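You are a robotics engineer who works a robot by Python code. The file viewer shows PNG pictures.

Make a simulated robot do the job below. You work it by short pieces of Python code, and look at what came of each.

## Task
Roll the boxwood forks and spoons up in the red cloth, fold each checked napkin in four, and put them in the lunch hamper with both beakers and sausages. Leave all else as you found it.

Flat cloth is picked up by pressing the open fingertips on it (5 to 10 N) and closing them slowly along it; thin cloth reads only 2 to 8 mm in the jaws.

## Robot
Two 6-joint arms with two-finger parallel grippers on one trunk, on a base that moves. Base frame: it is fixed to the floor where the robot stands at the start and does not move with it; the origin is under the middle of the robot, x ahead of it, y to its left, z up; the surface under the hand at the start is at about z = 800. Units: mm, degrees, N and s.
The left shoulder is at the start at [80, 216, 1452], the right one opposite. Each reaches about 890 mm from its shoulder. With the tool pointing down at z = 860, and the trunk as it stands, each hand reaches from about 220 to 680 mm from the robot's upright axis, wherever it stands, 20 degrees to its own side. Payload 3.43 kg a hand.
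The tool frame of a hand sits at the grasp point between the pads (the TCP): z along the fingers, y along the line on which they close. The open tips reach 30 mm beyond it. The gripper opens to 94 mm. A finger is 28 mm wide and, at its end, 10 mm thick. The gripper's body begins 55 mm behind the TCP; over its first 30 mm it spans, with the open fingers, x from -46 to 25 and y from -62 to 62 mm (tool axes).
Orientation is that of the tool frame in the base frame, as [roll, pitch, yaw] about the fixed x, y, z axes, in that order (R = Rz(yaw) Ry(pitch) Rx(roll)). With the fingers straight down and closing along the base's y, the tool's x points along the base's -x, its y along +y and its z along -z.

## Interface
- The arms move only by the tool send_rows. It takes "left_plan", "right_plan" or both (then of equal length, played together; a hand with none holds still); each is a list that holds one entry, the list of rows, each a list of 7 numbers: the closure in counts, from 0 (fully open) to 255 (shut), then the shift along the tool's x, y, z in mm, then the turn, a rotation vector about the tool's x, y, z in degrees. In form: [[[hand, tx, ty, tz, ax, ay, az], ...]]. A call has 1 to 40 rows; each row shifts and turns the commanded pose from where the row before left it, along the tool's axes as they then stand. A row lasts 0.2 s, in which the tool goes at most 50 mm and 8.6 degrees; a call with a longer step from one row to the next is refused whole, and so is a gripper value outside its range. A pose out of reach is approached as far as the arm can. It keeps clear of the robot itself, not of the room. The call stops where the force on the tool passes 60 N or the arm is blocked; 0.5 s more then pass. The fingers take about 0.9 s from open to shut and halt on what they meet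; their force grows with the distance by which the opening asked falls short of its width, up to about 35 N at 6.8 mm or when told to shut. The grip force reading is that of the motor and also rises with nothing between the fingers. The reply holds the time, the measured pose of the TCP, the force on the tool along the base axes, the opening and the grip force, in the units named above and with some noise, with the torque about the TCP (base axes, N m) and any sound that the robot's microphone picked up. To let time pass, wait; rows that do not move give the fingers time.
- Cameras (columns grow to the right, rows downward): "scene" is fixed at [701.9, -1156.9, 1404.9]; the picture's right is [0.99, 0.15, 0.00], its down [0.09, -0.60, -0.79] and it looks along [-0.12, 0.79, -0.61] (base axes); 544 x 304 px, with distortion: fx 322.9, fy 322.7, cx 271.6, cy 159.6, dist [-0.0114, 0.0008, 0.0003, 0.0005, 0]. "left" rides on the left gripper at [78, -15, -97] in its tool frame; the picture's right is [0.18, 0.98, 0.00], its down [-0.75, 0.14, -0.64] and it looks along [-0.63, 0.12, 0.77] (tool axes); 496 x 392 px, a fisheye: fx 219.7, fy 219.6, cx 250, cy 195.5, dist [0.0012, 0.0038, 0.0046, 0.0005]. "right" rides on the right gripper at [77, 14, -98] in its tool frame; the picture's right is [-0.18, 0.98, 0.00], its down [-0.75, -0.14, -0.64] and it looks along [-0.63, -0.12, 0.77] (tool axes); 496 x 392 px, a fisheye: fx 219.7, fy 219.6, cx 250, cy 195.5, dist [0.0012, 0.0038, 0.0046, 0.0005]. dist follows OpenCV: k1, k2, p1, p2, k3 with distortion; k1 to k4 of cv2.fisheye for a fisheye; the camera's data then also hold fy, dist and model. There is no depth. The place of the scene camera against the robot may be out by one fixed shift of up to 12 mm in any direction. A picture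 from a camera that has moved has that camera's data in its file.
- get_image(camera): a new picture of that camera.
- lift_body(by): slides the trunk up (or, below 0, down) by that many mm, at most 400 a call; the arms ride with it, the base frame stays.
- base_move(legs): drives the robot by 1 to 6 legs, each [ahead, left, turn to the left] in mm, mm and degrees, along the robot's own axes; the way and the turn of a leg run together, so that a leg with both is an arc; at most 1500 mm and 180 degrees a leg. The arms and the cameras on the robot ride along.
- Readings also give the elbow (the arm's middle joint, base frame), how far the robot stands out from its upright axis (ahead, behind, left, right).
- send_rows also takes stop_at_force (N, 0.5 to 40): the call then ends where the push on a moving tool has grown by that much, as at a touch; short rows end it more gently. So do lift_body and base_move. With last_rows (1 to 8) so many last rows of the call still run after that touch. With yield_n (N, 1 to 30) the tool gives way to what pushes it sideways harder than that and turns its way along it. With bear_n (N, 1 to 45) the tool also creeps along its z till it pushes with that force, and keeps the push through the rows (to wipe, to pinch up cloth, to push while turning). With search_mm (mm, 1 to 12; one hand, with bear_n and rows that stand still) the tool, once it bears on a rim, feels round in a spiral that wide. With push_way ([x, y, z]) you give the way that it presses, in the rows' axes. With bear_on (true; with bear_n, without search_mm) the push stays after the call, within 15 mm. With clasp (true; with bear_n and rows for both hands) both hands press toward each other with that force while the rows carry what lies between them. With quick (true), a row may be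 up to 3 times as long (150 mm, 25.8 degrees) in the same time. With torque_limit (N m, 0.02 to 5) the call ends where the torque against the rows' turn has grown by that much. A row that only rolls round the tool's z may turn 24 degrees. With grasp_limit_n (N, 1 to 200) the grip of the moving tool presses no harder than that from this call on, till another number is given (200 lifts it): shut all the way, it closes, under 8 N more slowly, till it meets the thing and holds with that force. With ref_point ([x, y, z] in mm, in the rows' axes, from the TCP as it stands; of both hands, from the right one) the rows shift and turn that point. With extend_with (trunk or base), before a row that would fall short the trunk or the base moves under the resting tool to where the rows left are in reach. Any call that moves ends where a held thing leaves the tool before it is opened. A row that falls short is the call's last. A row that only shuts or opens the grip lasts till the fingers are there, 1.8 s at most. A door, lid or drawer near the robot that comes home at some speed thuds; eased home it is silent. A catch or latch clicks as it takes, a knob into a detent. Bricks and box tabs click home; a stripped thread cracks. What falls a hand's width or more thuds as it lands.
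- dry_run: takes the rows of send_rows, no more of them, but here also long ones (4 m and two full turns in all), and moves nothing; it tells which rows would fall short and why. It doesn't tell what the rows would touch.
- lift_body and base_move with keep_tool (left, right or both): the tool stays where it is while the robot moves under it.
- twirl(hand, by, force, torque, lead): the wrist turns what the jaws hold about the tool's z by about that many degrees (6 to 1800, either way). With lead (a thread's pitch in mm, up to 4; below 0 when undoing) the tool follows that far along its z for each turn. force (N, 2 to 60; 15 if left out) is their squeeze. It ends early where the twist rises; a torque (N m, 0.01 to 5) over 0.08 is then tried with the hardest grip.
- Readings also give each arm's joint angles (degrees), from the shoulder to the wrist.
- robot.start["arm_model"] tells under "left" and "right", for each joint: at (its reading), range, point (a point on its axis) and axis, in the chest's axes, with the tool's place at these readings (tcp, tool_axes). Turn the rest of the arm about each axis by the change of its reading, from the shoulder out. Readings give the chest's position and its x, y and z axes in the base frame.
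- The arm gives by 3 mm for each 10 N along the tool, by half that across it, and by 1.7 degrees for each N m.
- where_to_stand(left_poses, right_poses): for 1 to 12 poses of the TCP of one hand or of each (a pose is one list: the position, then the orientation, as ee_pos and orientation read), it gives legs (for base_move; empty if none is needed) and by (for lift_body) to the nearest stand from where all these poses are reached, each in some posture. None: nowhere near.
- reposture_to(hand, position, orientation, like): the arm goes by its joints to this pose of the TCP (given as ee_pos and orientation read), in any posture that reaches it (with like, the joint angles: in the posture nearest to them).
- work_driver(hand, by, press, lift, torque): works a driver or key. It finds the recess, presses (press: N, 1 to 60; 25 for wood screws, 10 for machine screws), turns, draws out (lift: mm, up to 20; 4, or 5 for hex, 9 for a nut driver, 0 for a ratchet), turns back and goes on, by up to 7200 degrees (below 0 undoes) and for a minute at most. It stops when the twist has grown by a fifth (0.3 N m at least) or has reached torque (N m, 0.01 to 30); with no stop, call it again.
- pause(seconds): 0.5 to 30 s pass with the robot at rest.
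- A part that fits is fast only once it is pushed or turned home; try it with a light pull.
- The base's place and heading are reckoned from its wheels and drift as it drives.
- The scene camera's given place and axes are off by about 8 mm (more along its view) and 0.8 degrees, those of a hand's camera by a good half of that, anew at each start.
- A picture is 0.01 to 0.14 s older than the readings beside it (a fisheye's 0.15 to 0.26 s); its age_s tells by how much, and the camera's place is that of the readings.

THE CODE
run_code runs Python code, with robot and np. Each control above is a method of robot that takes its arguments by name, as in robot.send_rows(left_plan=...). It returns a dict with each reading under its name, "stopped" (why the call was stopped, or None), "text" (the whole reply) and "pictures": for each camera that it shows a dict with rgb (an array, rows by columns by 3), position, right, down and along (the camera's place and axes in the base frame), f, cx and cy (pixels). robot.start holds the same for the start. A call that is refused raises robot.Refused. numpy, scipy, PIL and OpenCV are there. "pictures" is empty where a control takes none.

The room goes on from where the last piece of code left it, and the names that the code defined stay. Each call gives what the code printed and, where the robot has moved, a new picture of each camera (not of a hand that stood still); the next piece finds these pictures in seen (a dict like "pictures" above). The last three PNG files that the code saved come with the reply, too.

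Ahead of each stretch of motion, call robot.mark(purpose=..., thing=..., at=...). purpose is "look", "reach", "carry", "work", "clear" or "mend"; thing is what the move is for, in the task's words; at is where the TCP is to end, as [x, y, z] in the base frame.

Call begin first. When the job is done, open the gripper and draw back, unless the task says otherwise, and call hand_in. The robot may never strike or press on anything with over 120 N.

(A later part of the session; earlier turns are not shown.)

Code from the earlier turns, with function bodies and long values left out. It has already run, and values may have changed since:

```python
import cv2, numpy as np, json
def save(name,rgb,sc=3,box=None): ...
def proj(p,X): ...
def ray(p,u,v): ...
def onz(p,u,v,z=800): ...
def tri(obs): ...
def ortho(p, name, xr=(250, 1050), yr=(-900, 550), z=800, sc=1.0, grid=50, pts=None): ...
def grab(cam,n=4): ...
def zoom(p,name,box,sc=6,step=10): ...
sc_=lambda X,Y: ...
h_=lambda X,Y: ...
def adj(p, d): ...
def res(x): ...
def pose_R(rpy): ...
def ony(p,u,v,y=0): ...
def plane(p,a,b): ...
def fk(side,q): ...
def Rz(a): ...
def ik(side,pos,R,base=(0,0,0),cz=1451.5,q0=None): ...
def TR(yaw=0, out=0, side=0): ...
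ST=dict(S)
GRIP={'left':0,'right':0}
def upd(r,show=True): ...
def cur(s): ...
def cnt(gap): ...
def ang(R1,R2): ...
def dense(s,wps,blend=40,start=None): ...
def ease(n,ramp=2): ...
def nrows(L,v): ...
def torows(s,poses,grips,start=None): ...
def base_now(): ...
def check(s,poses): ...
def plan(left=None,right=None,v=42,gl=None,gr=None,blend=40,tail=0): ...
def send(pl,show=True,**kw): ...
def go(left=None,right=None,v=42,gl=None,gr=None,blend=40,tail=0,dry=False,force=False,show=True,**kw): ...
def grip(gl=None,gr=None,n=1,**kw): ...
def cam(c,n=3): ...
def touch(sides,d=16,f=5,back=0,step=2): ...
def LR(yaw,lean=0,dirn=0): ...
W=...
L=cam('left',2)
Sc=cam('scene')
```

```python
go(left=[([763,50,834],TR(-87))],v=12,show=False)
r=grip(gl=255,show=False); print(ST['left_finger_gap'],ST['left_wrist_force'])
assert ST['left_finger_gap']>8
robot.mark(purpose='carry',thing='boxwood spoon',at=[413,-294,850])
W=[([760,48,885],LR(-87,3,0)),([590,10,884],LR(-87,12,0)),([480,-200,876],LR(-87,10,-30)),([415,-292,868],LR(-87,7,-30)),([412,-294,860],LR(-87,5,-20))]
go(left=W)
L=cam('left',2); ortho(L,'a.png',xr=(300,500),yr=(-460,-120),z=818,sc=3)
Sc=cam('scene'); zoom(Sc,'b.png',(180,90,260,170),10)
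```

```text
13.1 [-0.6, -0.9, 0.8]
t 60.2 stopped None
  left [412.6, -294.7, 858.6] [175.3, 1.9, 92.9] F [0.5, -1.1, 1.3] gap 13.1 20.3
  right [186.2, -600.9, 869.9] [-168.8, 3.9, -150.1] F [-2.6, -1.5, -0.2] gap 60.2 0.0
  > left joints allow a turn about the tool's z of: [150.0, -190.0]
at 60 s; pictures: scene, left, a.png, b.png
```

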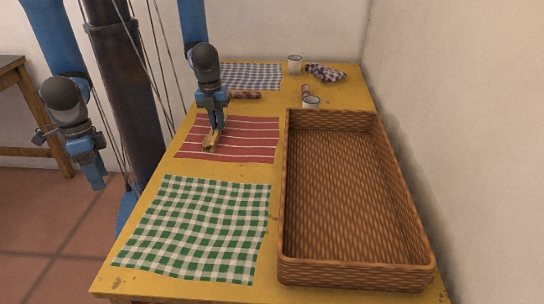

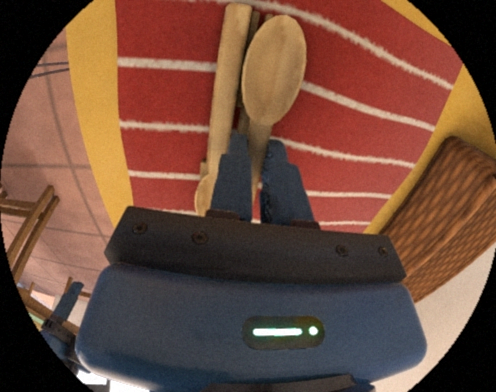

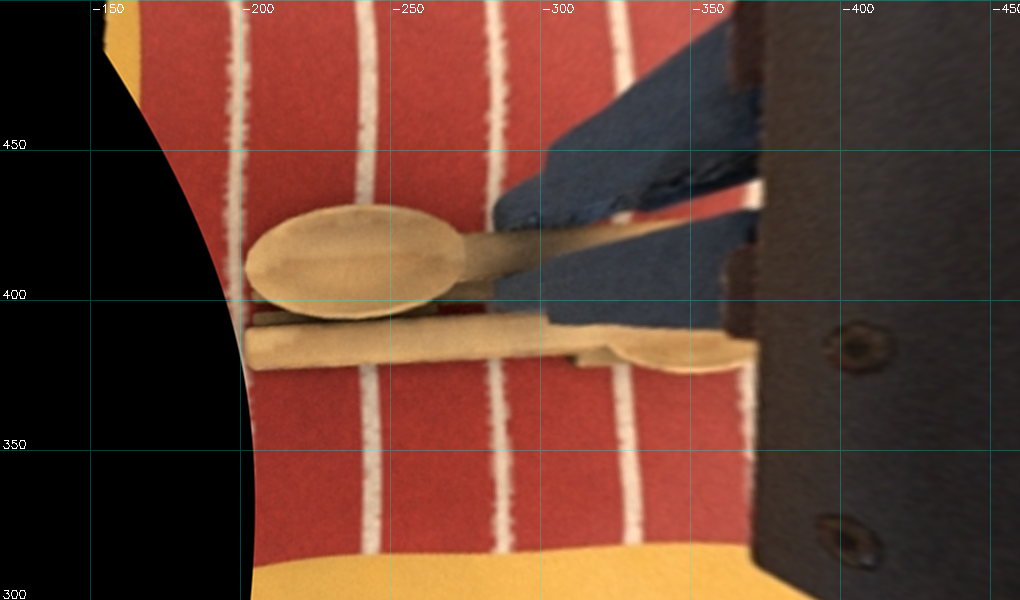

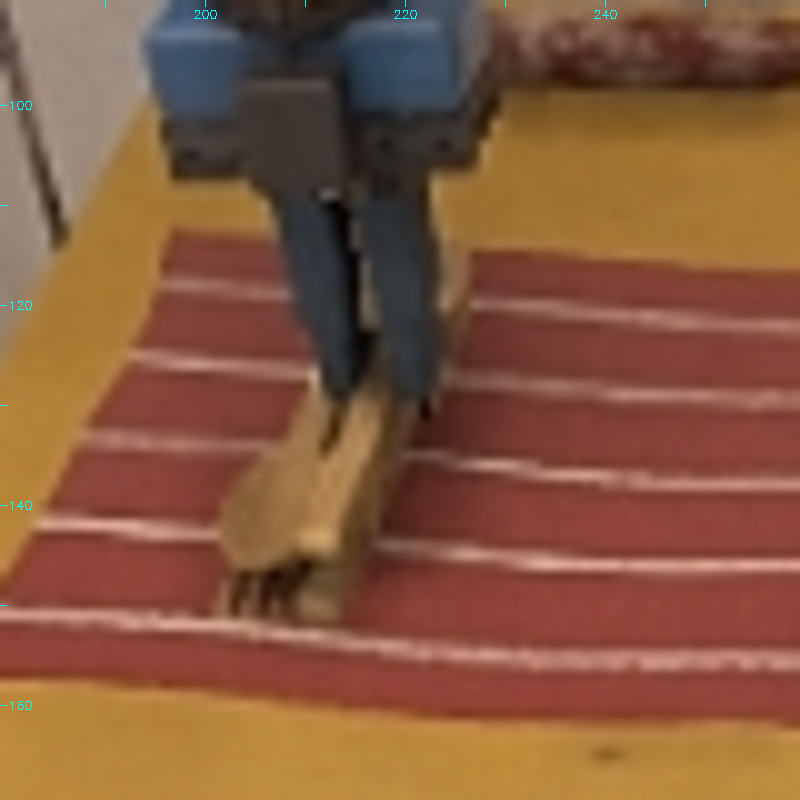

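```python
go(left=[([411,-294,850],LR(-87,2.5,-20))],v=8)
robot.mark(purpose='clear',thing='boxwood spoon',at=[411,-294,1000])
grip(gl=cnt(21),show=False)
r=upd(robot.lift_body(by=150),False)
robot.mark(purpose='reach',thing='red cloth',at=[315,-200,840])
def leg_to(x,y,h):
    b=ST['robot x, y, heading']; d=Rz(b[2]).T[:2,:2]@np.array([x-b[0],y-b[1]]); th=np.radians(h-b[2])
    if abs(th)>1e-3:
        s=np.sin(th)/th; c=(1-np.cos(th))/th; d=np.linalg.solve([[s,-c],[c,s]],d)
    return [float(d[0]),float(d[1]),float(h-b[2])]
lg=leg_to(35,-322,4); print(lg)
r=upd(robot.base_move(legs=[lg])); print(ST['robot x, y, heading'],ST['chest position'])
Sc=cam('scene'); zoom(Sc,'b.png',(160,60,300,180),7)
L=cam('left',2); ortho(L,'a.png',xr=(260,640),yr=(-460,-120),z=801,sc=2.5)
```

```text
t 60.9 stopped None
  left [411.7, -293.8, 851.2] [177.5, 1.2, 93.1] F [2.1, 0.4, 5.4] gap 13.1 20.1
  right [186.2, -600.8, 870.0] [-168.7, 4.0, -150.1] F [-2.5, -1.4, -0.2] gap 60.2 0.1
  > left joints allow a turn about the tool's z of: [150.0, -190.0]
[27.174313677748906, -205.7721724597817, 44.4]
t 67.0 stopped None
  left [396.0, -208.4, 999.6] [177.6, 1.2, 136.9] F [1.5, -0.8, 1.1] gap 21.1 0.0
  right [445.5, -585.5, 1020.4] [-168.7, 3.9, -106.4] F [-0.3, -2.8, -0.2] gap 60.2 0.1
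[38.6, -325.7, 3.3] [34.7, -319.4, 1486.1]
at 67 s; pictures: scene, right, left, b.png, a.png
```

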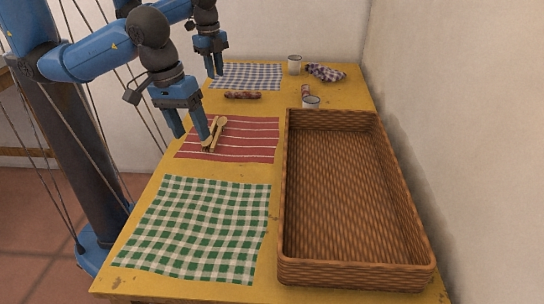

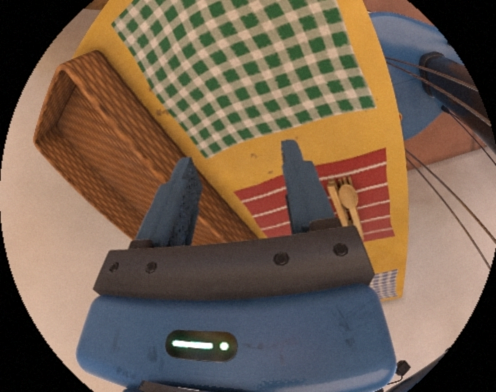

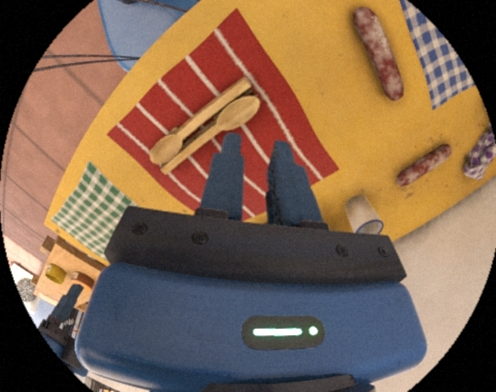

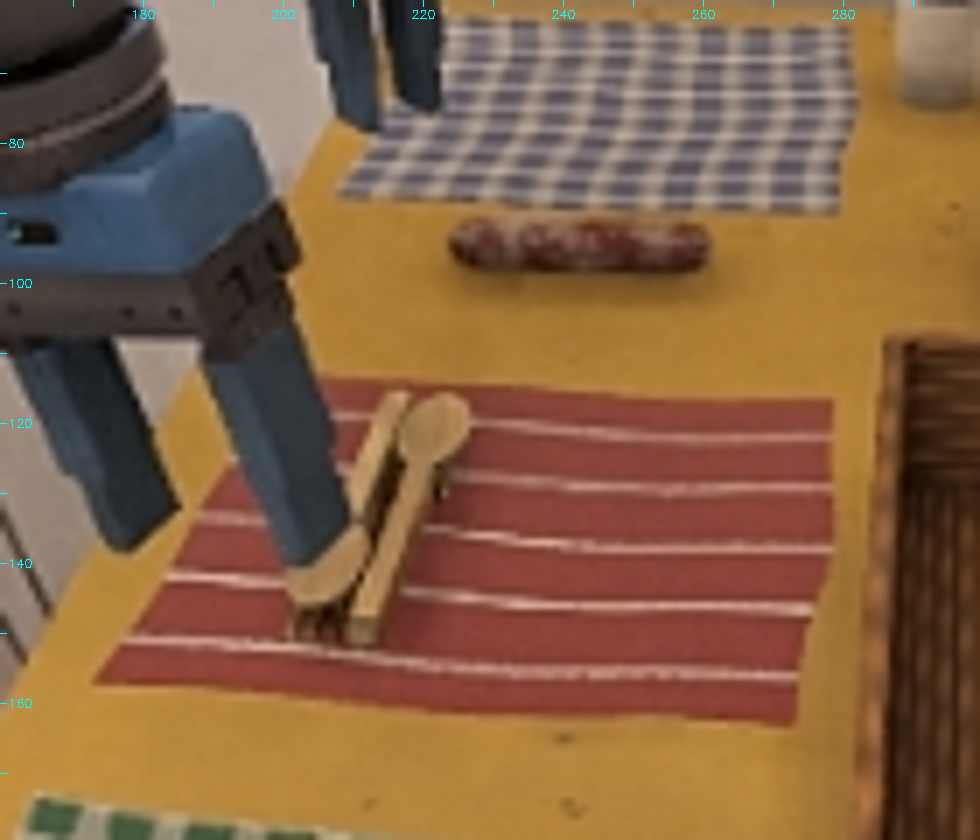

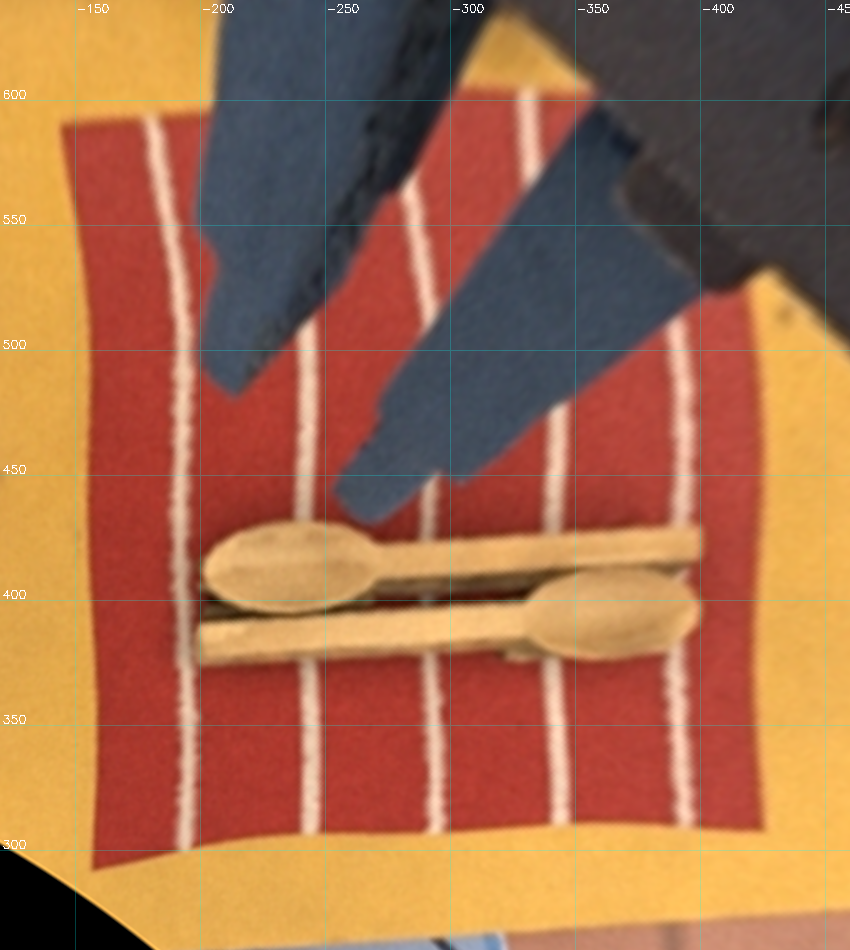

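```python
robot.mark(purpose='reach',thing='red cloth',at=[307,-197,832])
go(left=[([312,-197,890],TR(4)),([308,-197,836],TR(4))],right=[([330,-400,900],TR(8)),([318,-387,836],TR(3))],gl=cnt(44),gr=cnt(44),tail=1)
L=cam('left',2); ortho(L,'a.png',xr=(240,460),yr=(-460,-120),z=801,sc=3)
Rr=cam('right',2); ortho(Rr,'b.png',xr=(240,460),yr=(-460,-120),z=801,sc=3)
```

```text
t 69.9 stopped None
  left [308.2, -198.5, 836.6] [179.8, 0.2, -176.0] F [0.5, -0.1, 2.1] gap 44.2 0.0
  right [317.5, -388.7, 835.9] [179.9, -0.3, -176.7] F [-0.1, -4.6, 1.7] gap 44.2 0.1
  > left joints allow a turn about the tool's z of: [200.0, -140.0]
  > right joints allow a turn about the tool's z of: [130.0, -200.0]
at 70 s; pictures: scene, right, left, a.png, b.png
```

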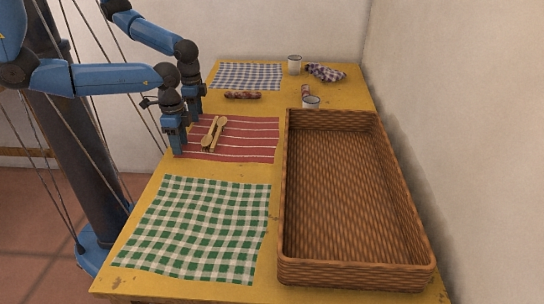

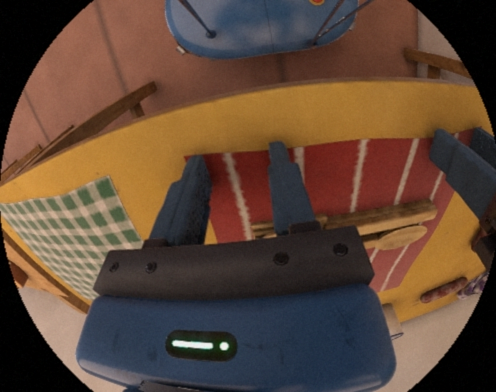

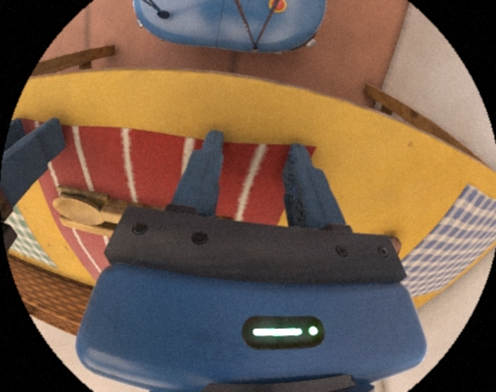

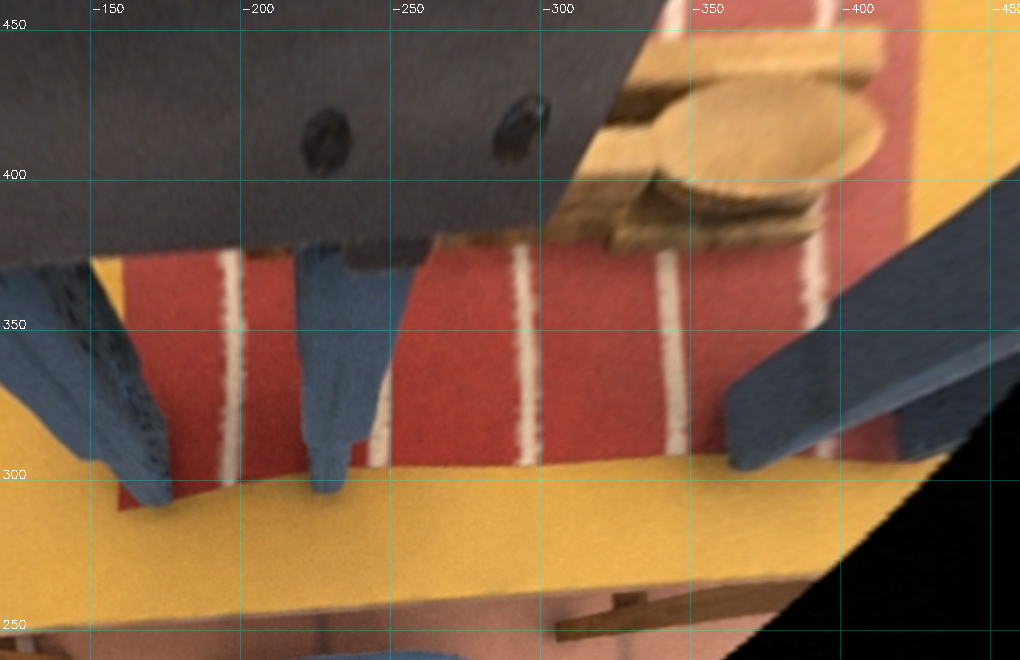

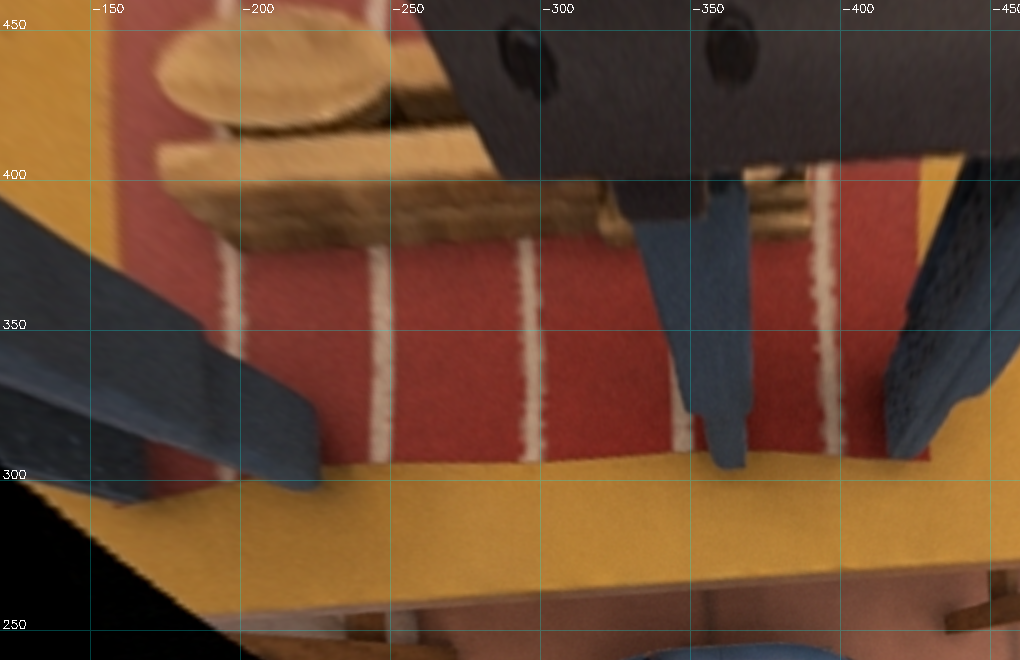

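```python
def pinch(shift,g0=44,bear=8,pre=4,step=5,down=3,**kw):
    # shift: {side: world xy vector the hand travels while it closes}
    pl={}
    gaps=list(np.arange(g0-step,12.9,-step))+[0]
    for s,v in shift.items():
        p,R=cur(s); v=np.r_[v[0],v[1],0.]
        rows=[[GRIP[s]]+list(R.T@[0,0,-down])+[0,0,0]]+[[GRIP[s],0,0,0,0,0,0]]*pre
        g=g0
        for gg in gaps:
            dg=g-max(gg,5); g=max(gg,5)
            rows.append([cnt(gg)]+list(R.T@v*dg/(g0-5))+[0,0,0])
        rows+=[[255,0,0,0,0,0,0]]*2
        pl[s+'_plan']=[[[r_[0]]+[float(a) for a in r_[1:]] for r_ in rows]]
    return send(pl,bear_n=bear,grasp_limit_n=200,**kw)
robot.mark(purpose='work',thing='red cloth',at=[309,-215,831])
r=pinch({'left':(1,-16),'right':(-1,16)})
L=cam('left',2);Rr=cam('right',2)
zoom(L,'a.png',(120,60,380,260),4); zoom(Rr,'b.png',(120,60,380,260),4)
```

```text
t 73.2 stopped None
  left [309.5, -213.9, 831.2] [179.8, 0.5, -176.0] F [1.9, 2.5, 9.1] gap 0.0 28.0
  right [317.1, -372.3, 831.2] [180.0, 0.1, -176.8] F [0.3, -3.1, 6.4] gap 1.6 34.6
  > left joints allow a turn about the tool's z of: [200.0, -140.0]
  > right joints allow a turn about the tool's z of: [130.0, -210.0]
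at 73 s; pictures: scene, right, left, a.png, b.png
```

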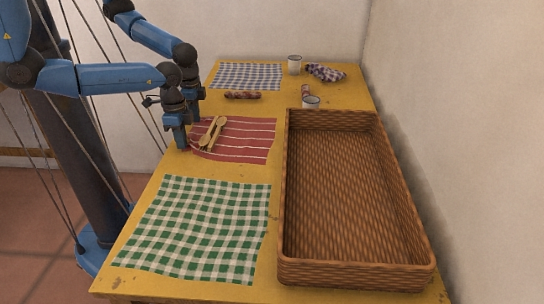

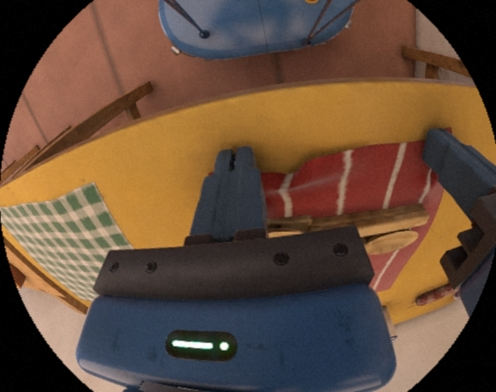

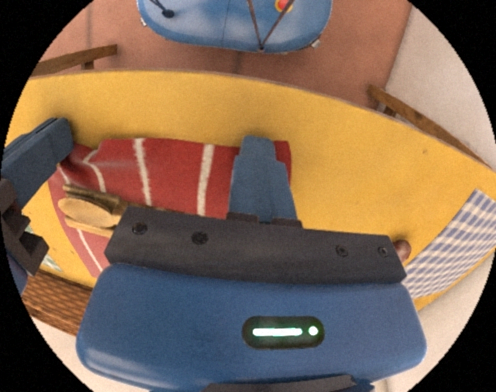

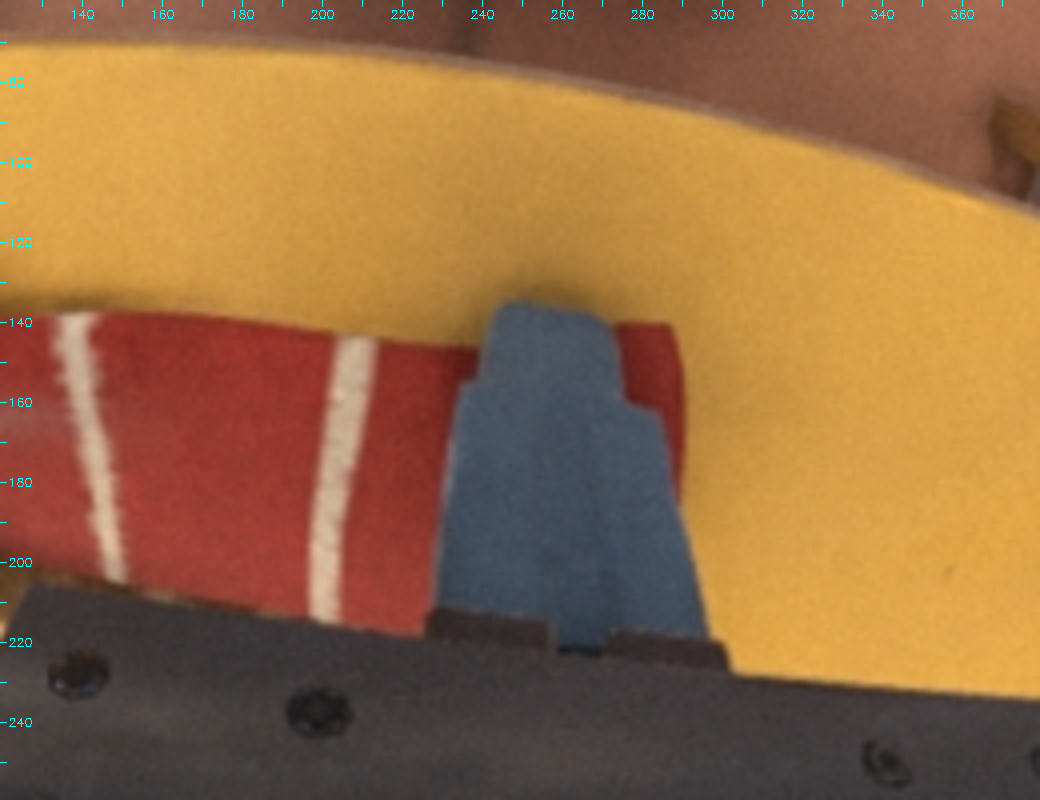

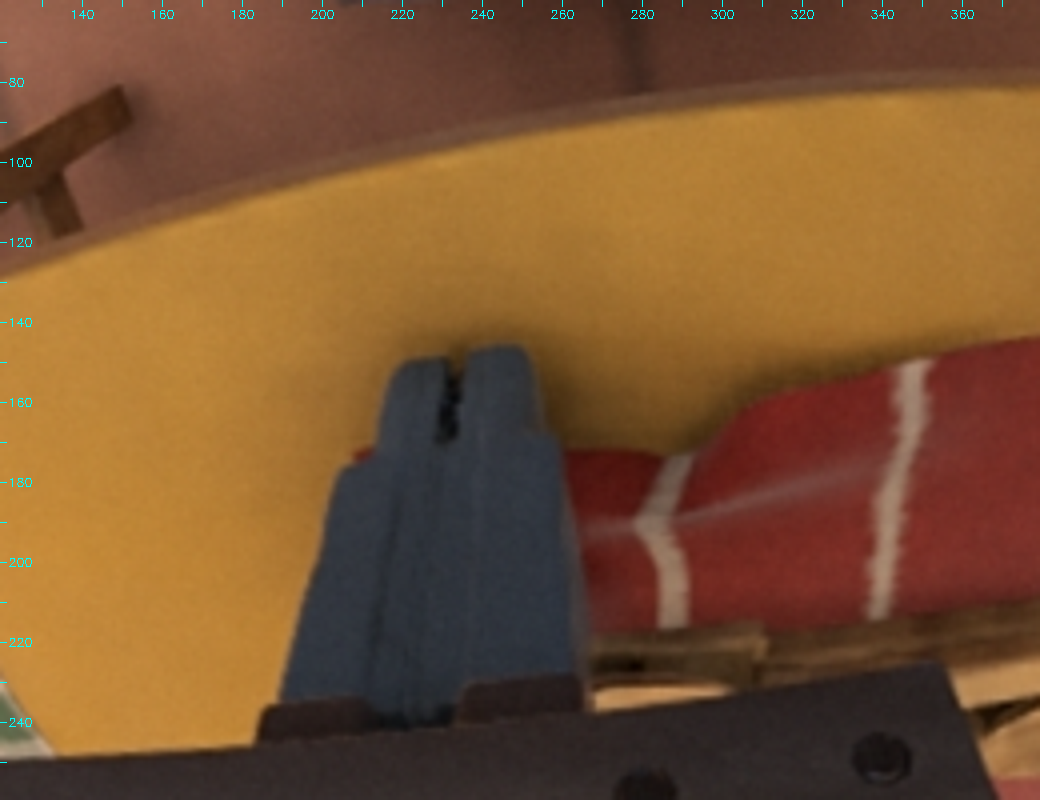

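```python
Sc=cam('scene',4); zoom(Sc,'a.png',(150,90,300,180),8)
ortho(L,'b.png',xr=(240,460),yr=(-460,-120),z=801,sc=3)
ortho(Rr,'c.png',xr=(240,460),yr=(-460,-120),z=801,sc=3)
```

```text
at 73 s; pictures: a.png, b.png, c.png
```

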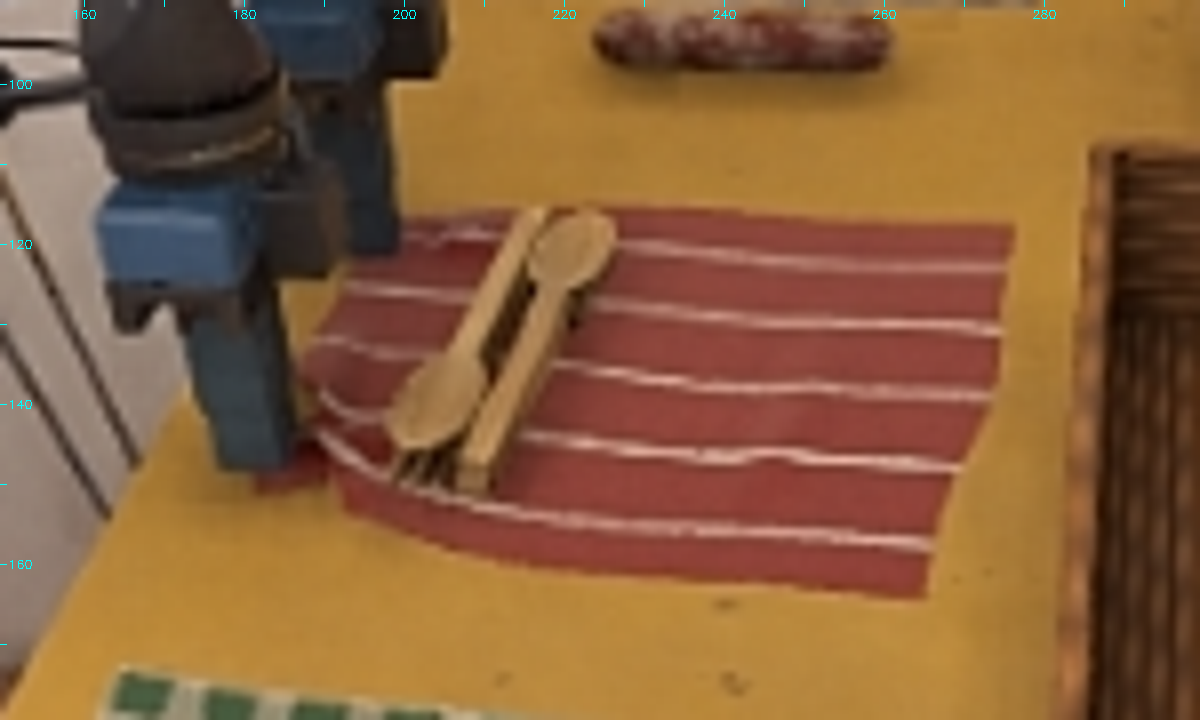

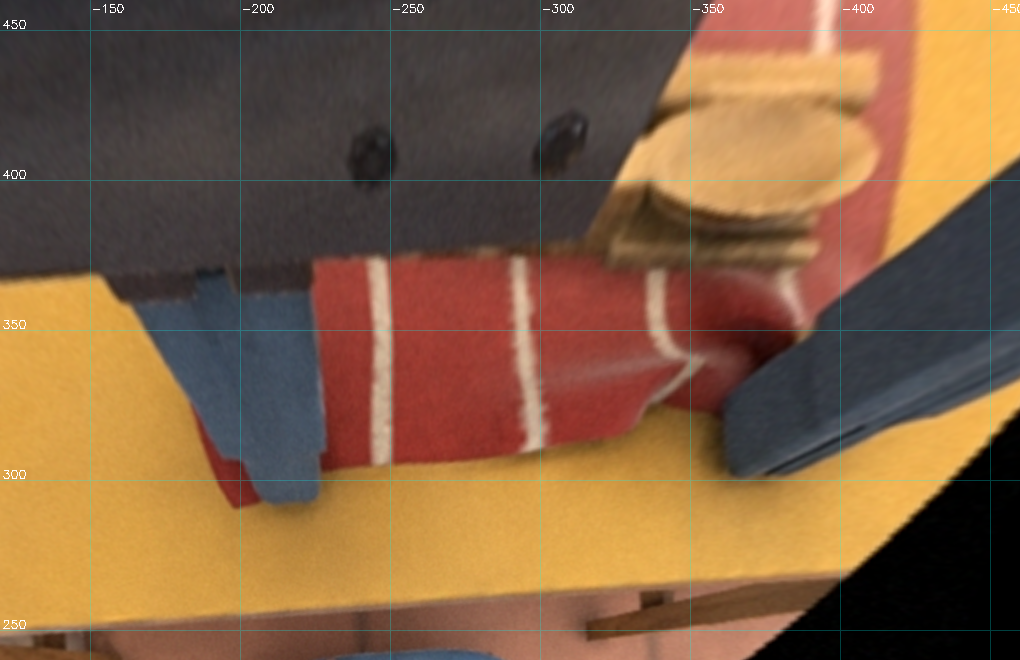

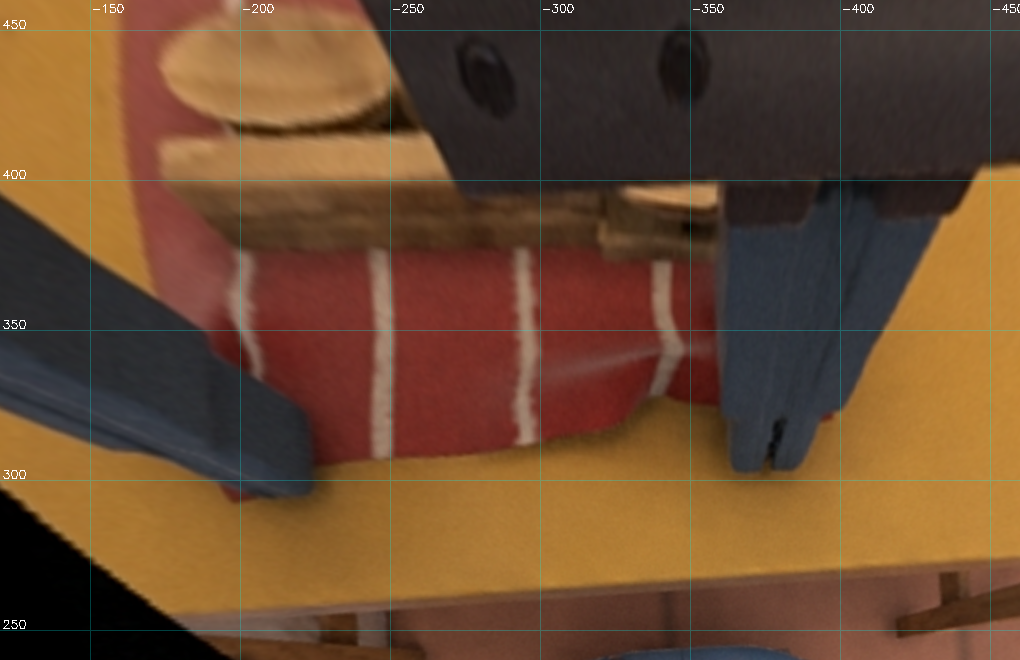

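```python
robot.mark(purpose='work',thing='red cloth',at=[345,-214,872])
r=go(left=[([322,-214,855],LR(4,-4)),([345,-214,872],LR(4,-12))],right=[([329,-372,855],LR(3,-4)),([350,-372,872],LR(3,-12))],v=14)
Sc=cam('scene',4); zoom(Sc,'a.png',(150,80,300,180),8)
L=cam('left',2);Rr=cam('right',2)
zoom(L,'b.png',(0,60,380,260),3); zoom(Rr,'c.png',(120,60,496,260),3)
```

```text
t 75.4 stopped None
  left [345.2, -213.7, 868.9] [179.4, -12.2, -176.0] F [2.2, -0.8, -0.1] gap 0.0 27.3
  right [349.8, -372.6, 868.8] [179.4, -12.3, -177.2] F [-1.1, -3.2, -1.4] gap 1.6 34.2
  > left joints allow a turn about the tool's z of: [190.0, -140.0]
  > right joints allow a turn about the tool's z of: [140.0, -200.0]
at 75 s; pictures: scene, right, left, a.png, b.png, c.png
```

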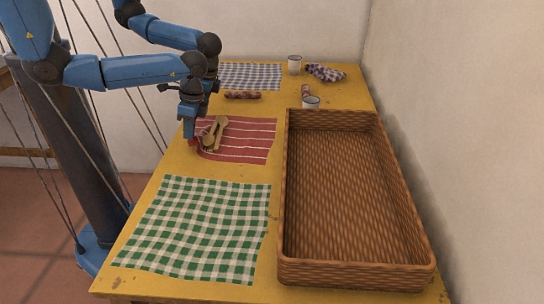

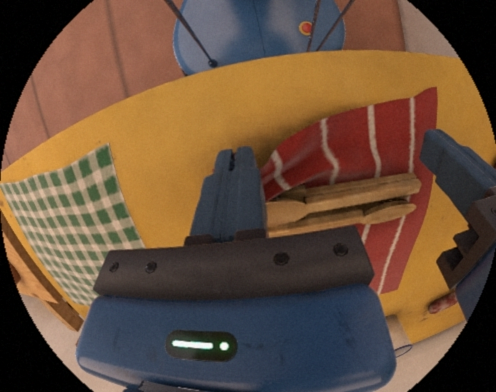

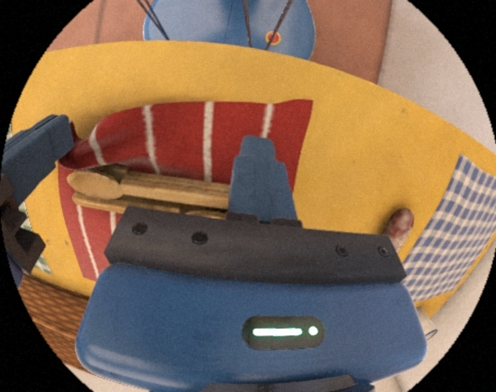

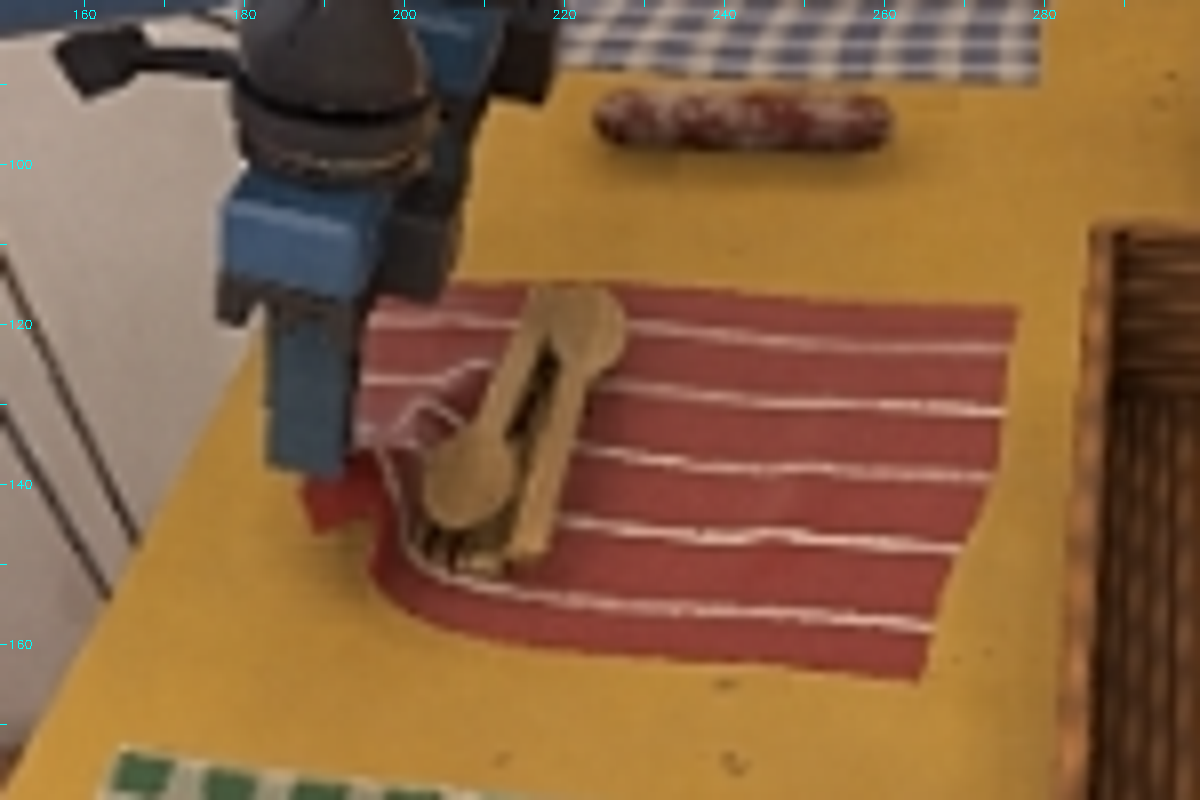

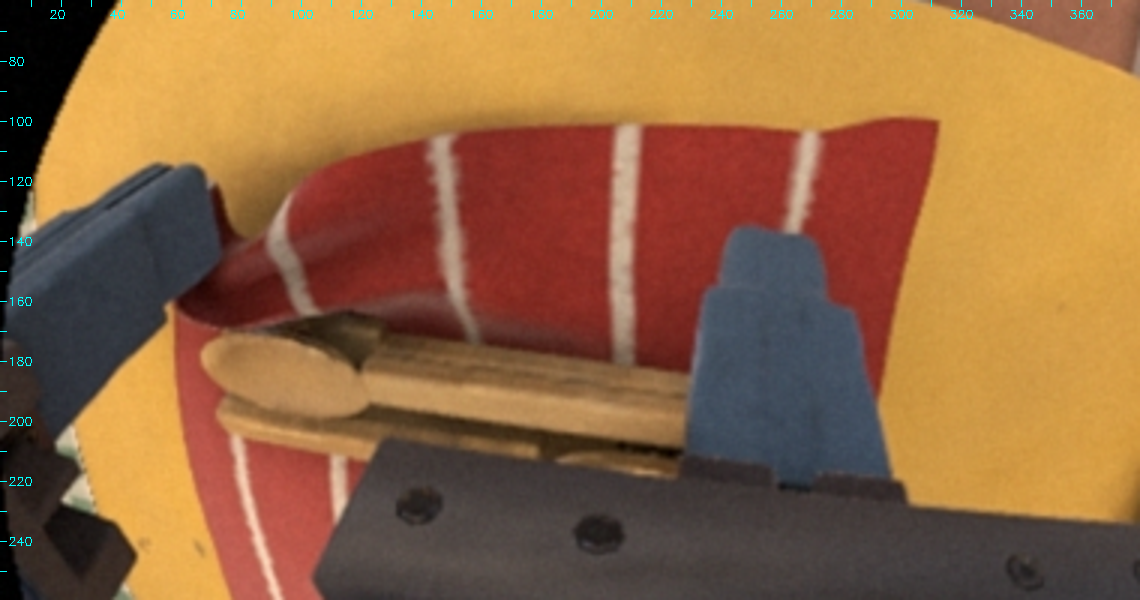

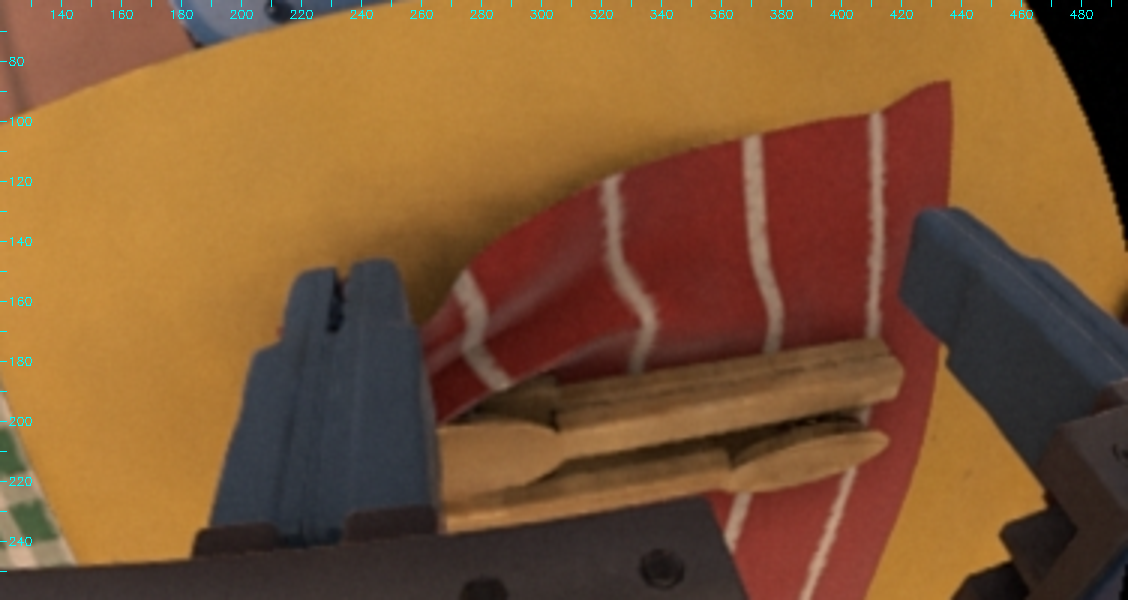

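```python
ortho(L,'a.png',xr=(240,460),yr=(-460,-120),z=801,sc=3)
ortho(Rr,'b.png',xr=(240,460),yr=(-460,-120),z=801,sc=3)
```

```text
at 75 s; pictures: a.png, b.png
```

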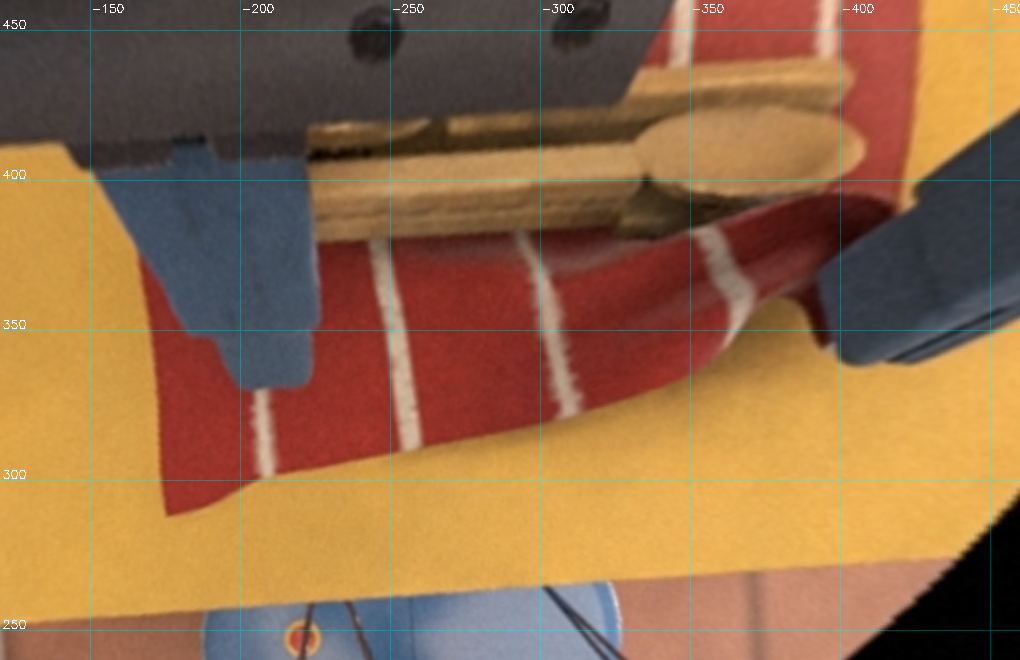

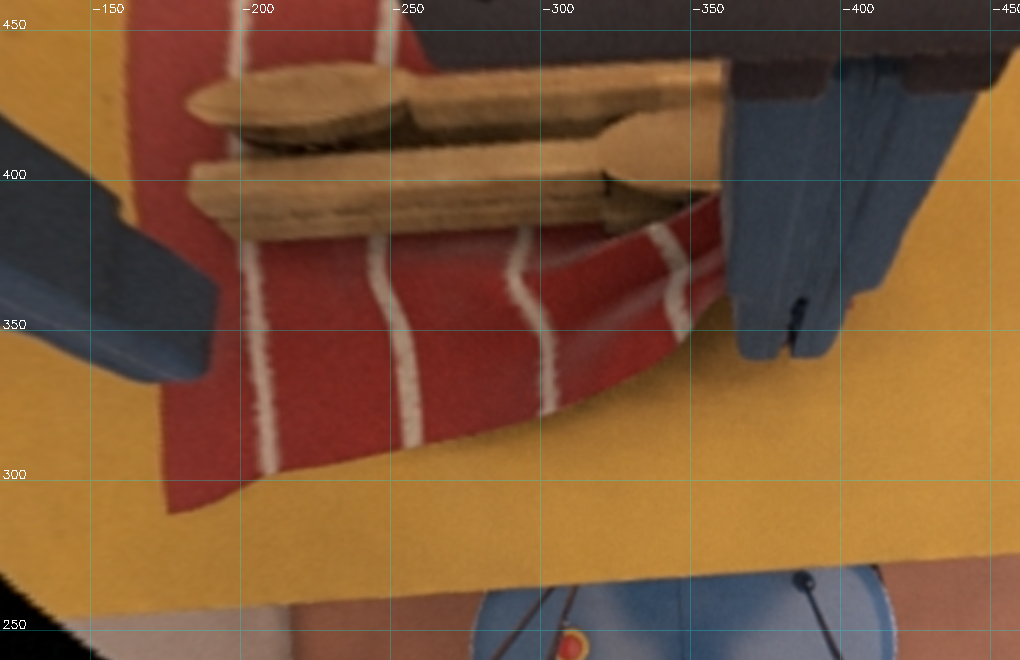

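```python
robot.mark(purpose='mend',thing='red cloth',at=[320,-224,831])
go(left=[([324,-213,858],LR(7,-3)),([319,-213,836],TR(8))],gl=cnt(52),v=16,tail=1,show=False)
r=pinch({'left':(1.5,-12)},g0=52,bear=8,step=4.3)
L=cam('left',2);Rr=cam('right',2);Sc=cam('scene',3)
zoom(L,'a.png',(0,60,380,260),3); zoom(Rr,'b.png',(200,60,496,260),4); zoom(Sc,'c.png',(150,80,300,180),8)
```

```text
t 81.0 stopped None
  left [321.7, -225.5, 831.3] [-179.9, 0.1, -172.1] F [0.9, -0.3, 7.7] gap 3.5 4.2
  right [349.6, -372.1, 868.8] [179.3, -12.2, -177.2] F [-1.5, -0.7, -1.7] gap 1.6 34.8
  > left joints allow a turn about the tool's z of: [210.0, -130.0]
at 81 s; pictures: scene, left, a.png, b.png, c.png
```

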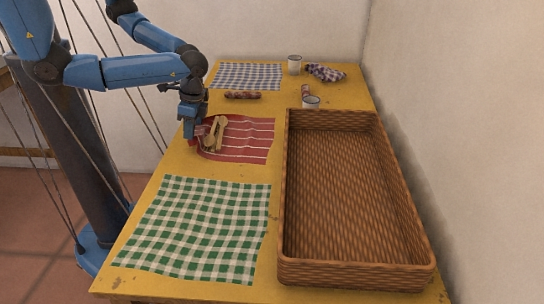

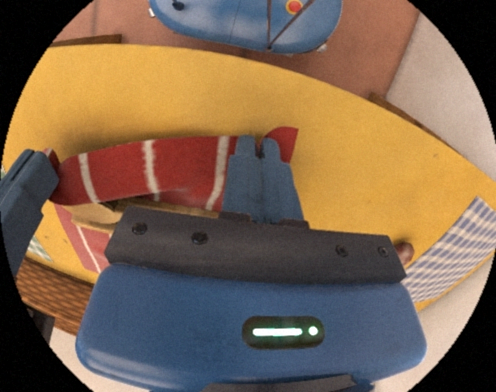

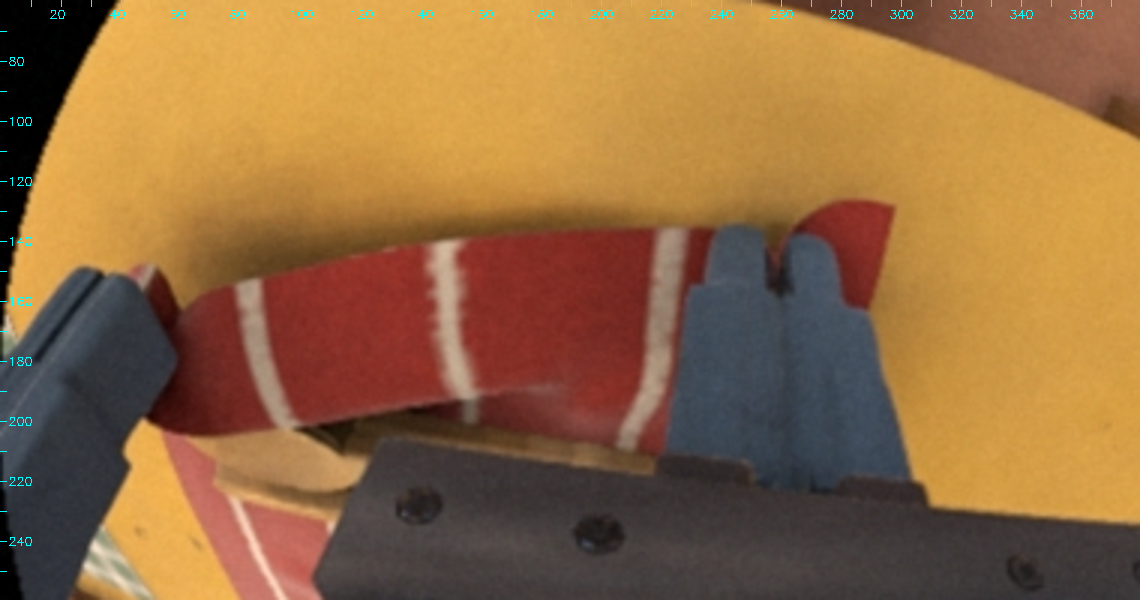

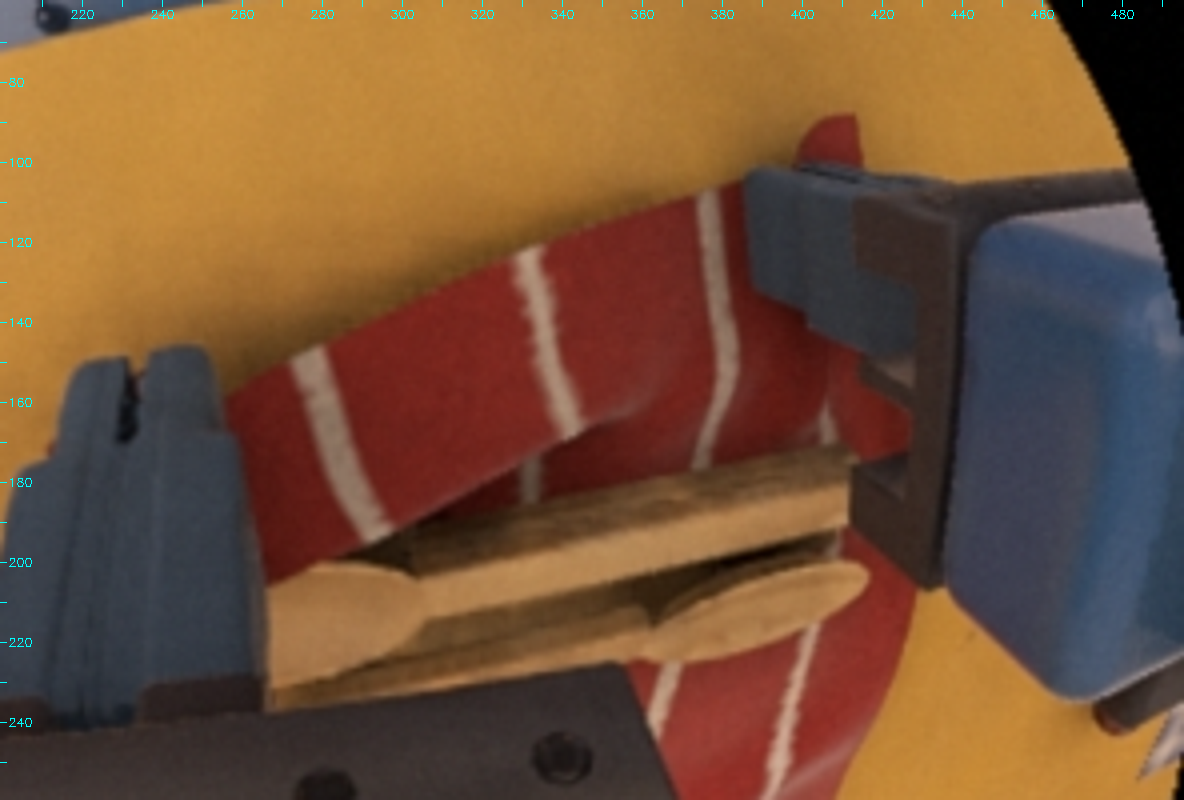

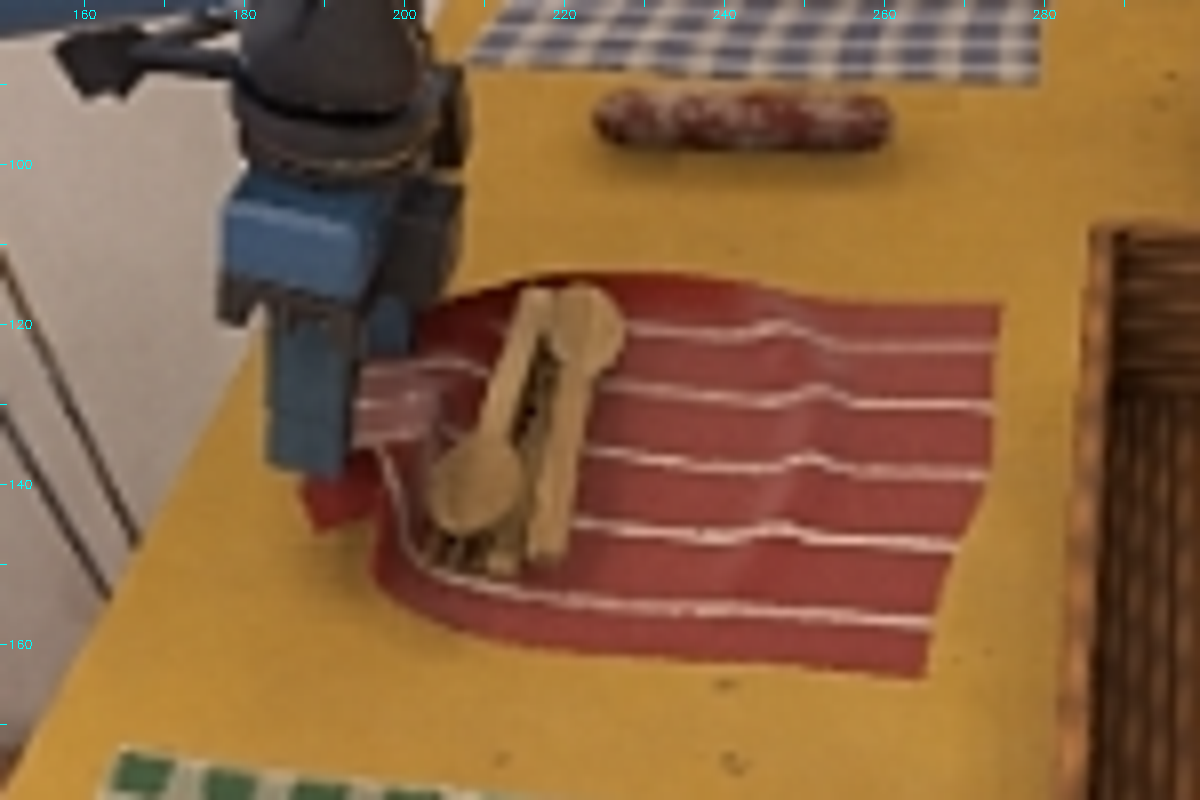

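```python
r=grip(gl=255,n=1)
```

```text
t 81.5 stopped None
  left [321.7, -225.5, 831.3] [-179.9, 0.1, -172.1] F [0.8, -0.3, 7.6] gap 3.5 3.7
  right [349.6, -372.1, 868.8] [179.3, -12.2, -177.2] F [-1.5, -0.6, -1.8] gap 1.6 34.9
  > left joints allow a turn about the tool's z of: [210.0, -130.0]
at 82 s; pictures: scene
```

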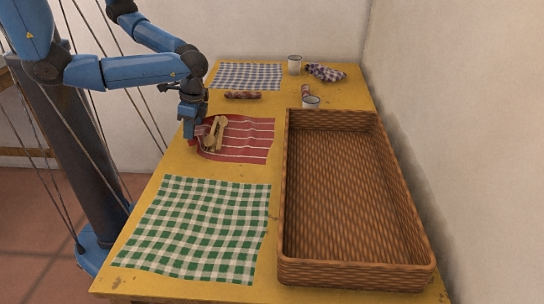

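```python
robot.mark(purpose='work',thing='red cloth',at=[348,-220,869])
r=go(left=[([330,-223,855],LR(6,-4)),([348,-220,869],LR(4,-12))],v=14)
Sc=cam('scene',3); zoom(Sc,'a.png',(150,80,300,180),8)
L=cam('left',2);Rr=cam('right',2)
zoom(L,'b.png',(0,60,380,260),3); zoom(Rr,'c.png',(120,60,496,260),3)
```

```text
t 83.4 stopped None
  left [346.7, -220.1, 865.6] [178.7, -12.2, -175.5] F [0.3, -1.1, -0.9] gap 1.9 35.1
  right [349.9, -372.0, 869.5] [179.4, -12.2, -177.3] F [-0.4, -1.6, -1.8] gap 1.6 34.9
  > left joints allow a turn about the tool's z of: [190.0, -140.0]
at 84 s; pictures: scene, left, a.png, b.png, c.png
```

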